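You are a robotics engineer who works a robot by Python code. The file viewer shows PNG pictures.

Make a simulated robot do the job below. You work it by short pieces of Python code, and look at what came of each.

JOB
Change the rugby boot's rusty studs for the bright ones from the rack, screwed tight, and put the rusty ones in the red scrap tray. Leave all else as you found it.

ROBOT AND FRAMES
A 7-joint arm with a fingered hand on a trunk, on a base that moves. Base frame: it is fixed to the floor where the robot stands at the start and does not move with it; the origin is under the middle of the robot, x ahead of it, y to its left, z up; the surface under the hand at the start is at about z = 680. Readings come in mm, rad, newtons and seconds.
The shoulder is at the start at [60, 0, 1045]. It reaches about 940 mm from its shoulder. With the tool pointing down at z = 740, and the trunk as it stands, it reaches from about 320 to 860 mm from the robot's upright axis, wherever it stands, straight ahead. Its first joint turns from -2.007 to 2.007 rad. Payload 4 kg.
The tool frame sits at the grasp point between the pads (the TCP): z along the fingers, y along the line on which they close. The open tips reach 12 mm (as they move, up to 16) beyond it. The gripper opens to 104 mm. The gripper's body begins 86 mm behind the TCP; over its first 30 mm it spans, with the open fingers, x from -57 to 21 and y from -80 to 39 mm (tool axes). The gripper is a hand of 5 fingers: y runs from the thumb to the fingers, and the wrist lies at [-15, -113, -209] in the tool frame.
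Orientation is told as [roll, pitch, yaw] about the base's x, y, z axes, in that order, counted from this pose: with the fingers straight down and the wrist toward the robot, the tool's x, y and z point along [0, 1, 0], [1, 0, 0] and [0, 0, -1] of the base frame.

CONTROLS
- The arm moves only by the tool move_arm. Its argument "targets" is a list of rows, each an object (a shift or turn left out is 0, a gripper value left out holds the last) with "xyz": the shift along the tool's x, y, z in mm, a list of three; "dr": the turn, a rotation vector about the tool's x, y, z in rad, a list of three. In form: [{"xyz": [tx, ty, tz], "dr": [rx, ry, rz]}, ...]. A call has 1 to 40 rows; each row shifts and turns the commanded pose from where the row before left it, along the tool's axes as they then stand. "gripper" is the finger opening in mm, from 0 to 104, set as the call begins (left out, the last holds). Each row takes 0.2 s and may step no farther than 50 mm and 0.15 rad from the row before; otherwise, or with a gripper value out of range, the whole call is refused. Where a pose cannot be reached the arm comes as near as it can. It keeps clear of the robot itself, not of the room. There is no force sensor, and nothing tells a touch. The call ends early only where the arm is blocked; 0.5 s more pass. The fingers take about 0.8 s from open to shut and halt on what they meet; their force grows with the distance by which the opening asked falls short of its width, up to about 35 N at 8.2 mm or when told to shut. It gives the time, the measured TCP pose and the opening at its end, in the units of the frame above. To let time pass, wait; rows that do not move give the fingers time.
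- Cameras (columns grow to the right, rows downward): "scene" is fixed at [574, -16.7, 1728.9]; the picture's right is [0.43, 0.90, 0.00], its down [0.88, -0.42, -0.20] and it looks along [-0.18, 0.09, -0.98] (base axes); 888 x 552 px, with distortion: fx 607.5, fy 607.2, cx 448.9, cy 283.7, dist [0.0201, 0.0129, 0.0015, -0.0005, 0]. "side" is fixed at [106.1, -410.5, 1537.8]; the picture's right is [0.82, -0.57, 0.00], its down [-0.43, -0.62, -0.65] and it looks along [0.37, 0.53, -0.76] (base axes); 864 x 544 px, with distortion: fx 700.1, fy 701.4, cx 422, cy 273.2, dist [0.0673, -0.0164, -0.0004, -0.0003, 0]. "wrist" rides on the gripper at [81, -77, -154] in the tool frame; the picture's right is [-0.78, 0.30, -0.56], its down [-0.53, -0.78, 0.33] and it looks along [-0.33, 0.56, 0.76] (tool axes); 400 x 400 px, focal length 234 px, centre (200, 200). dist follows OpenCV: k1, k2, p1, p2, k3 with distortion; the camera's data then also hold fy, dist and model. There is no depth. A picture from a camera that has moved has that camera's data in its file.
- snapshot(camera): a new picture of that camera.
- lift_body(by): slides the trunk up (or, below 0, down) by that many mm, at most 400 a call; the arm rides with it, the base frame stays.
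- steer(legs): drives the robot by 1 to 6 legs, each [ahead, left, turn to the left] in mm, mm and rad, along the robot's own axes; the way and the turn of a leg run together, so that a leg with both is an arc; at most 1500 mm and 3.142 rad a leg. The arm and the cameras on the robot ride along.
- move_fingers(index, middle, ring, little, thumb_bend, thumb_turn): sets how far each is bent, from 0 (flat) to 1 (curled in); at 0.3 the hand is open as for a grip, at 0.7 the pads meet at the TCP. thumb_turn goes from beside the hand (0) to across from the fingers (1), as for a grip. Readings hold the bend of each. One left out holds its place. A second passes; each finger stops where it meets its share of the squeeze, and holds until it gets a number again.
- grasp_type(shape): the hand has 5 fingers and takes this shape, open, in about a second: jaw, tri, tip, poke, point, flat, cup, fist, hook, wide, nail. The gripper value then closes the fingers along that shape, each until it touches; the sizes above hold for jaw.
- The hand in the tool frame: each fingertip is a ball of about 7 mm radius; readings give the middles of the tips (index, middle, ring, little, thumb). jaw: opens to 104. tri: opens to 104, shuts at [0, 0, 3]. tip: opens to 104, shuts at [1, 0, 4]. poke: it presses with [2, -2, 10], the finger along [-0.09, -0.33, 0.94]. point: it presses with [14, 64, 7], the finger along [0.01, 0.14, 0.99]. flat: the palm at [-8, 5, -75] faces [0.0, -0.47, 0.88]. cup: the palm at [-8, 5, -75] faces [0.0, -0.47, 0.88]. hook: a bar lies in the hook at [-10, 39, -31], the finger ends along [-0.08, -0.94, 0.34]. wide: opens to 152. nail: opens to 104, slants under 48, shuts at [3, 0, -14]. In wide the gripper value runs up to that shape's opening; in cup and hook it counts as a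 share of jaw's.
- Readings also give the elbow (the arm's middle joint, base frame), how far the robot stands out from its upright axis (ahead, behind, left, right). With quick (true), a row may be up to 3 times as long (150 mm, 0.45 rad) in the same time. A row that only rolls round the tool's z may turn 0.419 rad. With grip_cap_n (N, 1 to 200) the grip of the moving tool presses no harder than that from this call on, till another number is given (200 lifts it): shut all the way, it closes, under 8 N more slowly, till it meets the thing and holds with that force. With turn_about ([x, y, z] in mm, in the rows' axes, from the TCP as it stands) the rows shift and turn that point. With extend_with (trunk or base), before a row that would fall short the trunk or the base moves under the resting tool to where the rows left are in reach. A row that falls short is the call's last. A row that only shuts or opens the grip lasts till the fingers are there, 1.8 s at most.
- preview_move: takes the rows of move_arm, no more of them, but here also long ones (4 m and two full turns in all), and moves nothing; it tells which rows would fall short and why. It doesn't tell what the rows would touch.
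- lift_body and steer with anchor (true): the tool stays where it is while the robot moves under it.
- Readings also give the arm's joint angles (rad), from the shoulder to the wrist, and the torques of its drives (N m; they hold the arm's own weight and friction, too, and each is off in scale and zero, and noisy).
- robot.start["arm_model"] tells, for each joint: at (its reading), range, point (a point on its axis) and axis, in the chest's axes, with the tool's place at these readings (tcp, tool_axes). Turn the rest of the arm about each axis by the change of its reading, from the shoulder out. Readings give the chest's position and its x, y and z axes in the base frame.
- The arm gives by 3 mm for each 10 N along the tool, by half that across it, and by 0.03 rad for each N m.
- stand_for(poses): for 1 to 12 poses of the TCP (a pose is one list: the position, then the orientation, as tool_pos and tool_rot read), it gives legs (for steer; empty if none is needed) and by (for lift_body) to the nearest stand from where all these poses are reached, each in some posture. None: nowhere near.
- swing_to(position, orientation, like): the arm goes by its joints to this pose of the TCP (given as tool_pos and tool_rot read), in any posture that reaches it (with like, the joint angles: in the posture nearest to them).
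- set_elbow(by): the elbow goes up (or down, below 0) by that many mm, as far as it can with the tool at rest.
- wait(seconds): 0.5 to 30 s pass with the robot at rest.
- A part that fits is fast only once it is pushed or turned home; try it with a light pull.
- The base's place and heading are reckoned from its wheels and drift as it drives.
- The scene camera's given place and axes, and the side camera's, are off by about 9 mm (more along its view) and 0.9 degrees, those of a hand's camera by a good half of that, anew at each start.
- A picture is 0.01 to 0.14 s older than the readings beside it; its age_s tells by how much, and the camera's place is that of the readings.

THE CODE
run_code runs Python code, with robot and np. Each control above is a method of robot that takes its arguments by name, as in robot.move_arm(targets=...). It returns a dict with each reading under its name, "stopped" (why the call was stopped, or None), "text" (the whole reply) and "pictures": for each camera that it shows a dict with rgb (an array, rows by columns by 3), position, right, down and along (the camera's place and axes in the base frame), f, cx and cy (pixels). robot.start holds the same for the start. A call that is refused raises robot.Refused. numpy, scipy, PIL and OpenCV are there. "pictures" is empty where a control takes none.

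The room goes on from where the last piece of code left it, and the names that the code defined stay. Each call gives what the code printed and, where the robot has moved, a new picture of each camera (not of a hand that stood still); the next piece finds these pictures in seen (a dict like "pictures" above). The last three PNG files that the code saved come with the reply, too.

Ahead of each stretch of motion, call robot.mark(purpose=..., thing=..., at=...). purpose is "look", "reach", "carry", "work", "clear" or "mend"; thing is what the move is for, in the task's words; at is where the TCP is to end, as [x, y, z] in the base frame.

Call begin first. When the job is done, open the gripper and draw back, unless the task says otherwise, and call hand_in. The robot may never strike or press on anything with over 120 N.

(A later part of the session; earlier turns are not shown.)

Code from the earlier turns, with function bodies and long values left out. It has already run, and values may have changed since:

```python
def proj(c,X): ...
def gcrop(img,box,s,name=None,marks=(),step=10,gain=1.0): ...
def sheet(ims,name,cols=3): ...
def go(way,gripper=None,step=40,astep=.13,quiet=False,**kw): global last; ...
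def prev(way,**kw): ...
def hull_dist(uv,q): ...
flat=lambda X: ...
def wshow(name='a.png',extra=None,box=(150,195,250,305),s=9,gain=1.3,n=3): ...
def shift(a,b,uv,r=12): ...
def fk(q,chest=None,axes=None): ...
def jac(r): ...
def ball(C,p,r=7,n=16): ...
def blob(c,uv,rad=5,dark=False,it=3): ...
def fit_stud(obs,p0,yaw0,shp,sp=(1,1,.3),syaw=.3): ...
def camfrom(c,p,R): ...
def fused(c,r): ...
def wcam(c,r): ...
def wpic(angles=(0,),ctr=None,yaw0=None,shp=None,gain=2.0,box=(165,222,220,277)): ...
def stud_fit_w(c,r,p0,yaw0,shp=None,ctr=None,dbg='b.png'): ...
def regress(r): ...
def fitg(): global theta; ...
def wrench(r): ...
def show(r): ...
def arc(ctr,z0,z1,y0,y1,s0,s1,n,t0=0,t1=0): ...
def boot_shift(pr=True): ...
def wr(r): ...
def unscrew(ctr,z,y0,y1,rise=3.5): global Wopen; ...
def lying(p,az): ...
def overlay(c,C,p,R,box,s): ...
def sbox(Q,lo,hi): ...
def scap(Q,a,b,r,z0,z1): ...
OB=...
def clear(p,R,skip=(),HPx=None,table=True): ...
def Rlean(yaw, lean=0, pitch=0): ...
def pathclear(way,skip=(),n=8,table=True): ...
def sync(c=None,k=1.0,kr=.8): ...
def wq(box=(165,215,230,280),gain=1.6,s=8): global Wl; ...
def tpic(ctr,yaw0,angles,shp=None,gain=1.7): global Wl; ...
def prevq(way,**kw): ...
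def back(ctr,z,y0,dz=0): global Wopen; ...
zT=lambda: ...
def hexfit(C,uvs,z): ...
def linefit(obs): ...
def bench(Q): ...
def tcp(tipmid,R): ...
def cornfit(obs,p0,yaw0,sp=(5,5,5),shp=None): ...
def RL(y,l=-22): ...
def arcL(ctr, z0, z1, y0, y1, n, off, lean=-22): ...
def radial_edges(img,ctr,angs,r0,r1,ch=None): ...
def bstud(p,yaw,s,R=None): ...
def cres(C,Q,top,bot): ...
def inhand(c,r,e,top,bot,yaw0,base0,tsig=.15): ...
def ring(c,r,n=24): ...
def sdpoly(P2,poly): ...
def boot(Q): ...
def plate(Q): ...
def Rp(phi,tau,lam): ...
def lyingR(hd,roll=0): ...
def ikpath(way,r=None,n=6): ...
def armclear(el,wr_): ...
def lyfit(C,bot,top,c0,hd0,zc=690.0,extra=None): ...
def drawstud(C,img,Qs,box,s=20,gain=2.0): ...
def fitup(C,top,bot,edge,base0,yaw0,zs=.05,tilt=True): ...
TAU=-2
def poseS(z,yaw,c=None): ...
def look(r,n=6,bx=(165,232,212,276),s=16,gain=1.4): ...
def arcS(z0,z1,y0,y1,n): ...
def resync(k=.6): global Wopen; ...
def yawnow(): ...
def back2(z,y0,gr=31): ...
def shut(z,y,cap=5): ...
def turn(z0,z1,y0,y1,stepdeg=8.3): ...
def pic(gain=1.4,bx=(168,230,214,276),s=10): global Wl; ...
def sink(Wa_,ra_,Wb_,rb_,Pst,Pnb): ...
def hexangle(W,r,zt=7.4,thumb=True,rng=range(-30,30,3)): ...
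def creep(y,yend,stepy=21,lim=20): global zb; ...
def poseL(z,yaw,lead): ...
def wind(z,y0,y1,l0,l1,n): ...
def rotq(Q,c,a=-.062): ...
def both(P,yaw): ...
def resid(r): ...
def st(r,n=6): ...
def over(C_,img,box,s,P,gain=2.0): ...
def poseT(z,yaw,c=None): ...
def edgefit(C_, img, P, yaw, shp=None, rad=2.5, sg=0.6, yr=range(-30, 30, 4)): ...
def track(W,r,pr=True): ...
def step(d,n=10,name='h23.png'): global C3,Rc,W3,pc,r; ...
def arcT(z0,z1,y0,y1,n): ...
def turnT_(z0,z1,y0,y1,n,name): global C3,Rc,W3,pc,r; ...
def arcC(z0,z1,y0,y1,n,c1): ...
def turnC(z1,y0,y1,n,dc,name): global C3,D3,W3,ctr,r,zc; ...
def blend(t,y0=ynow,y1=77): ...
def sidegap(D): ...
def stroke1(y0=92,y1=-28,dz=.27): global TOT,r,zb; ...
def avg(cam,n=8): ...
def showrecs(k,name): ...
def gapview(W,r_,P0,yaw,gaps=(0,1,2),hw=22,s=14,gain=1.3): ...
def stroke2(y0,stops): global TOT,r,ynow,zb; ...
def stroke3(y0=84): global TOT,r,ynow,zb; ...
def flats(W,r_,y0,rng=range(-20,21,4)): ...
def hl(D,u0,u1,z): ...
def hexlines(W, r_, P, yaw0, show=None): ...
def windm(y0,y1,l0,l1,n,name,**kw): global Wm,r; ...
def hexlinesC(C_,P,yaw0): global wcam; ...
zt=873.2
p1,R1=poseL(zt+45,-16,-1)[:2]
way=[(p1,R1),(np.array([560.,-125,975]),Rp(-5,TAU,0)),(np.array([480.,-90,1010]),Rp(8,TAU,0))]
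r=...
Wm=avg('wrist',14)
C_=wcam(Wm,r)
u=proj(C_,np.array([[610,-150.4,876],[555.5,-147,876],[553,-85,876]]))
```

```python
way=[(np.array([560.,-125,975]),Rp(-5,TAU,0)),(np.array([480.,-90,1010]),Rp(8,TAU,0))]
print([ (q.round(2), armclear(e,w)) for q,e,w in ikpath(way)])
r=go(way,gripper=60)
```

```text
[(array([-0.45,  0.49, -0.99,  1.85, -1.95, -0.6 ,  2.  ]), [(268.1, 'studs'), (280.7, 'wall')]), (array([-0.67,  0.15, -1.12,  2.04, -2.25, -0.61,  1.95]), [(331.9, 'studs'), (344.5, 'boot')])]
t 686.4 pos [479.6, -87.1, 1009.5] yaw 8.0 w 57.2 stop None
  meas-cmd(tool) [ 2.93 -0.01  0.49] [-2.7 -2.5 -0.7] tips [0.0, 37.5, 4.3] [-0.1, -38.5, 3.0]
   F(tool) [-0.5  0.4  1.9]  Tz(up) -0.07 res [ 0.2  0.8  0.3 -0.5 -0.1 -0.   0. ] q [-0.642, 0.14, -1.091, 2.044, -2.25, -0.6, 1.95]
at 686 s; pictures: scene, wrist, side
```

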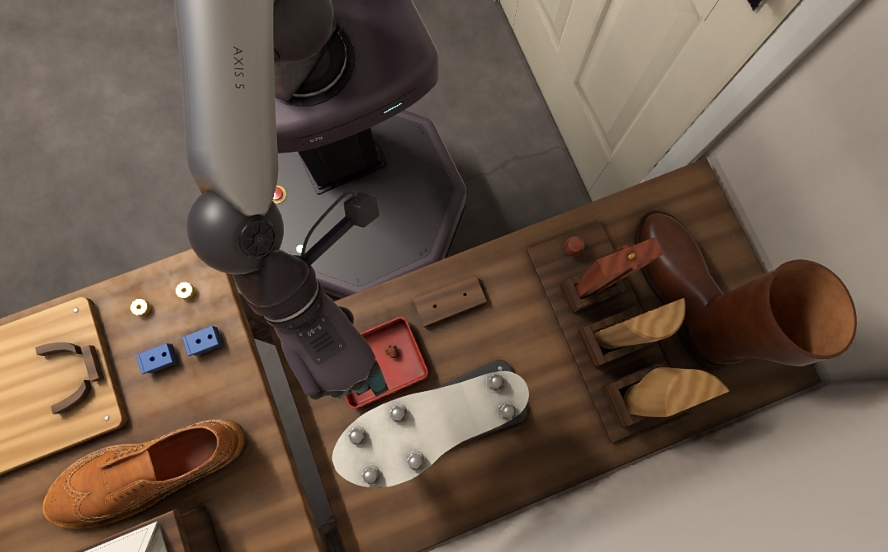

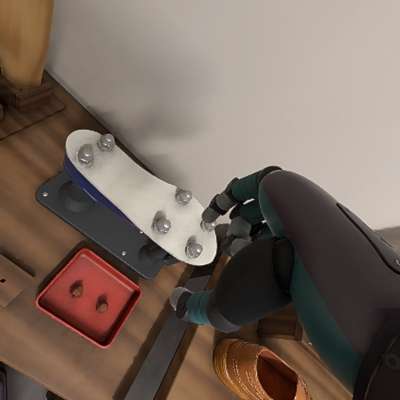

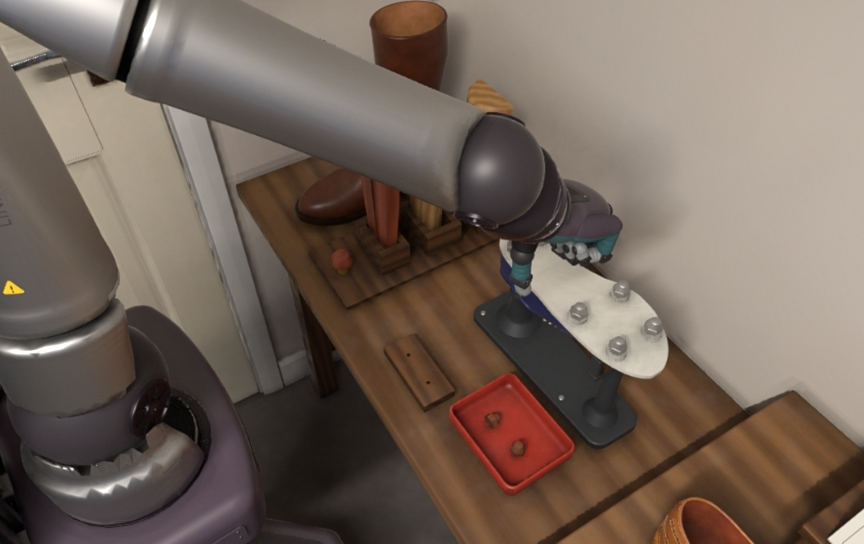

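```python
from PIL import Image
def rgbof(x): return x['rgb'] if isinstance(x,dict) else x
s0=rgbof(robot.start['pictures']['scene']);d0=rgbof(robot.start['pictures']['side'])
s1=avg('scene',6)['rgb'];d1=avg('side',6)['rgb']
def u8(a): return np.clip(a,0,255).astype(np.uint8)
Image.fromarray(np.hstack([u8(s0),u8(s1)])).save('cmp_scene.png')
Image.fromarray(np.hstack([u8(d0),u8(d1)])).save('cmp_side.png')
a=Image.fromarray(u8(s0)).crop((320,270,640,500)).resize((960,690),Image.LANCZOS);b=Image.fromarray(u8(s1)).crop((320,270,640,500)).resize((960,690),Image.LANCZOS)
Image.fromarray(np.hstack([np.array(a),np.array(b)])).save('cmp_zoom.png')
```

```text
at 686 s; pictures: cmp_scene.png, cmp_side.png, cmp_zoom.png
```

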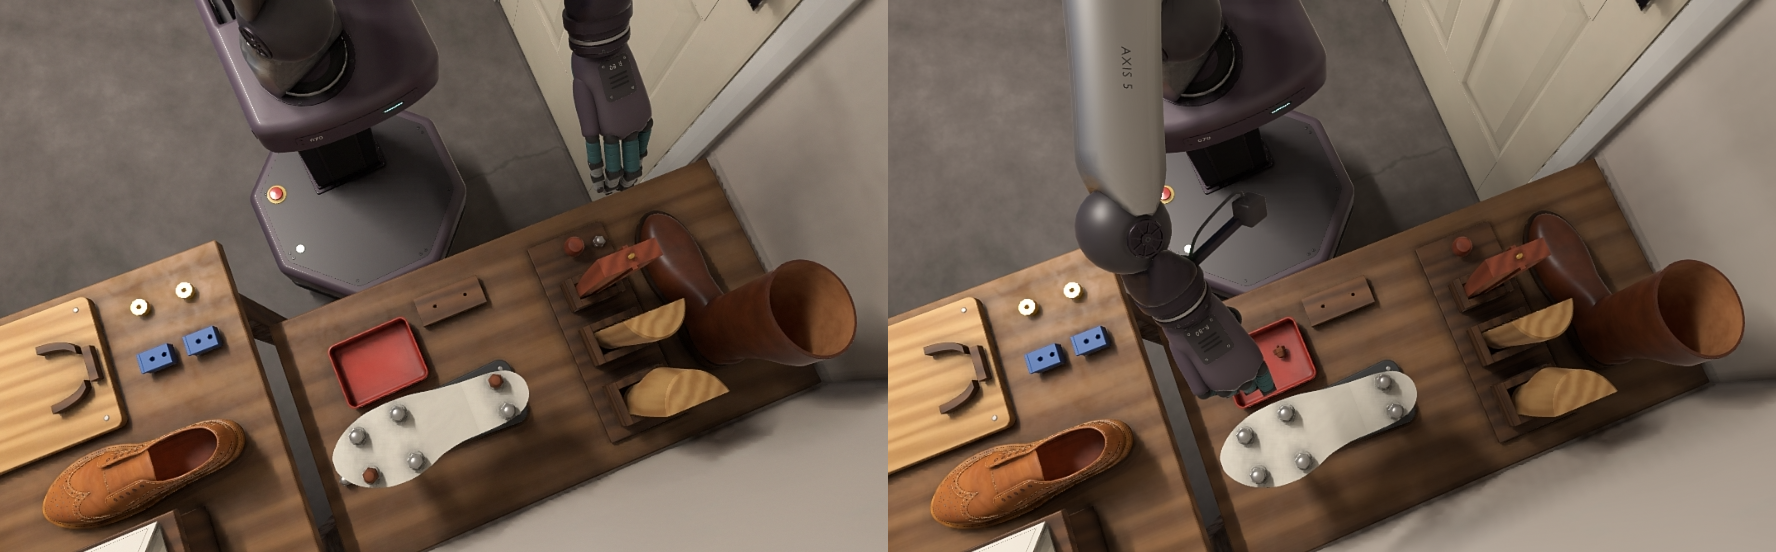

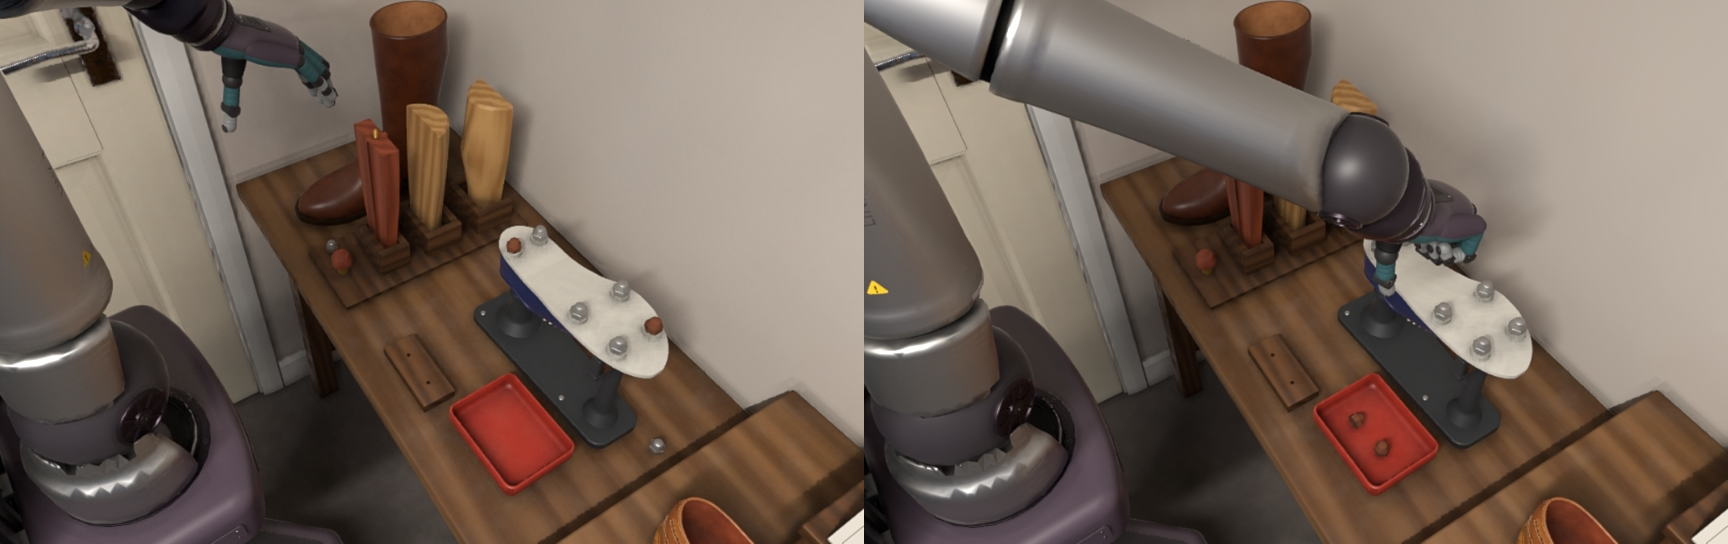

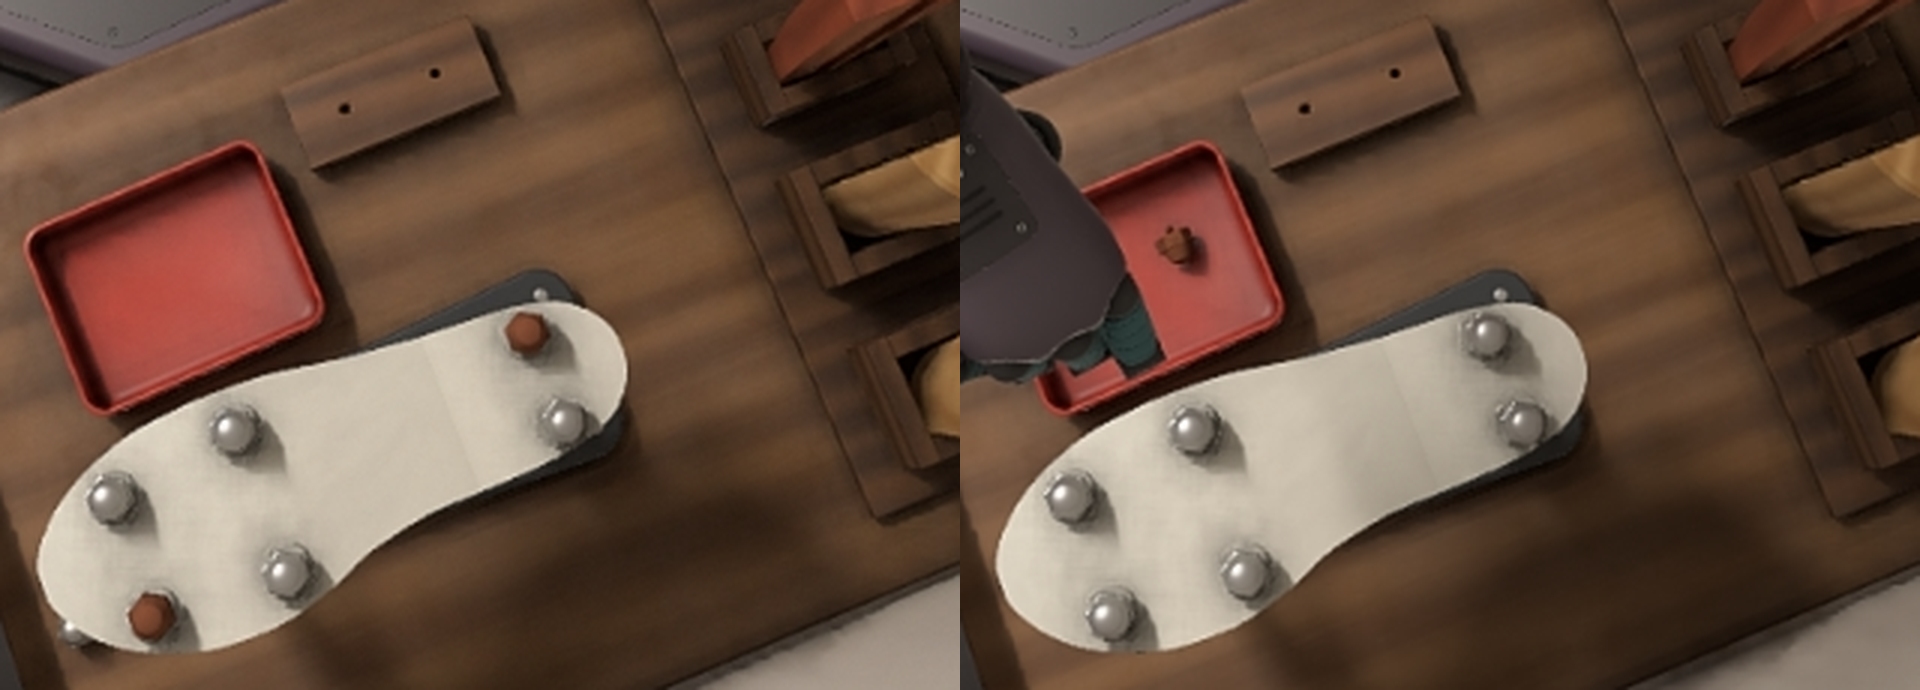

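Request:
hand_in()

```text
Handed in.
```

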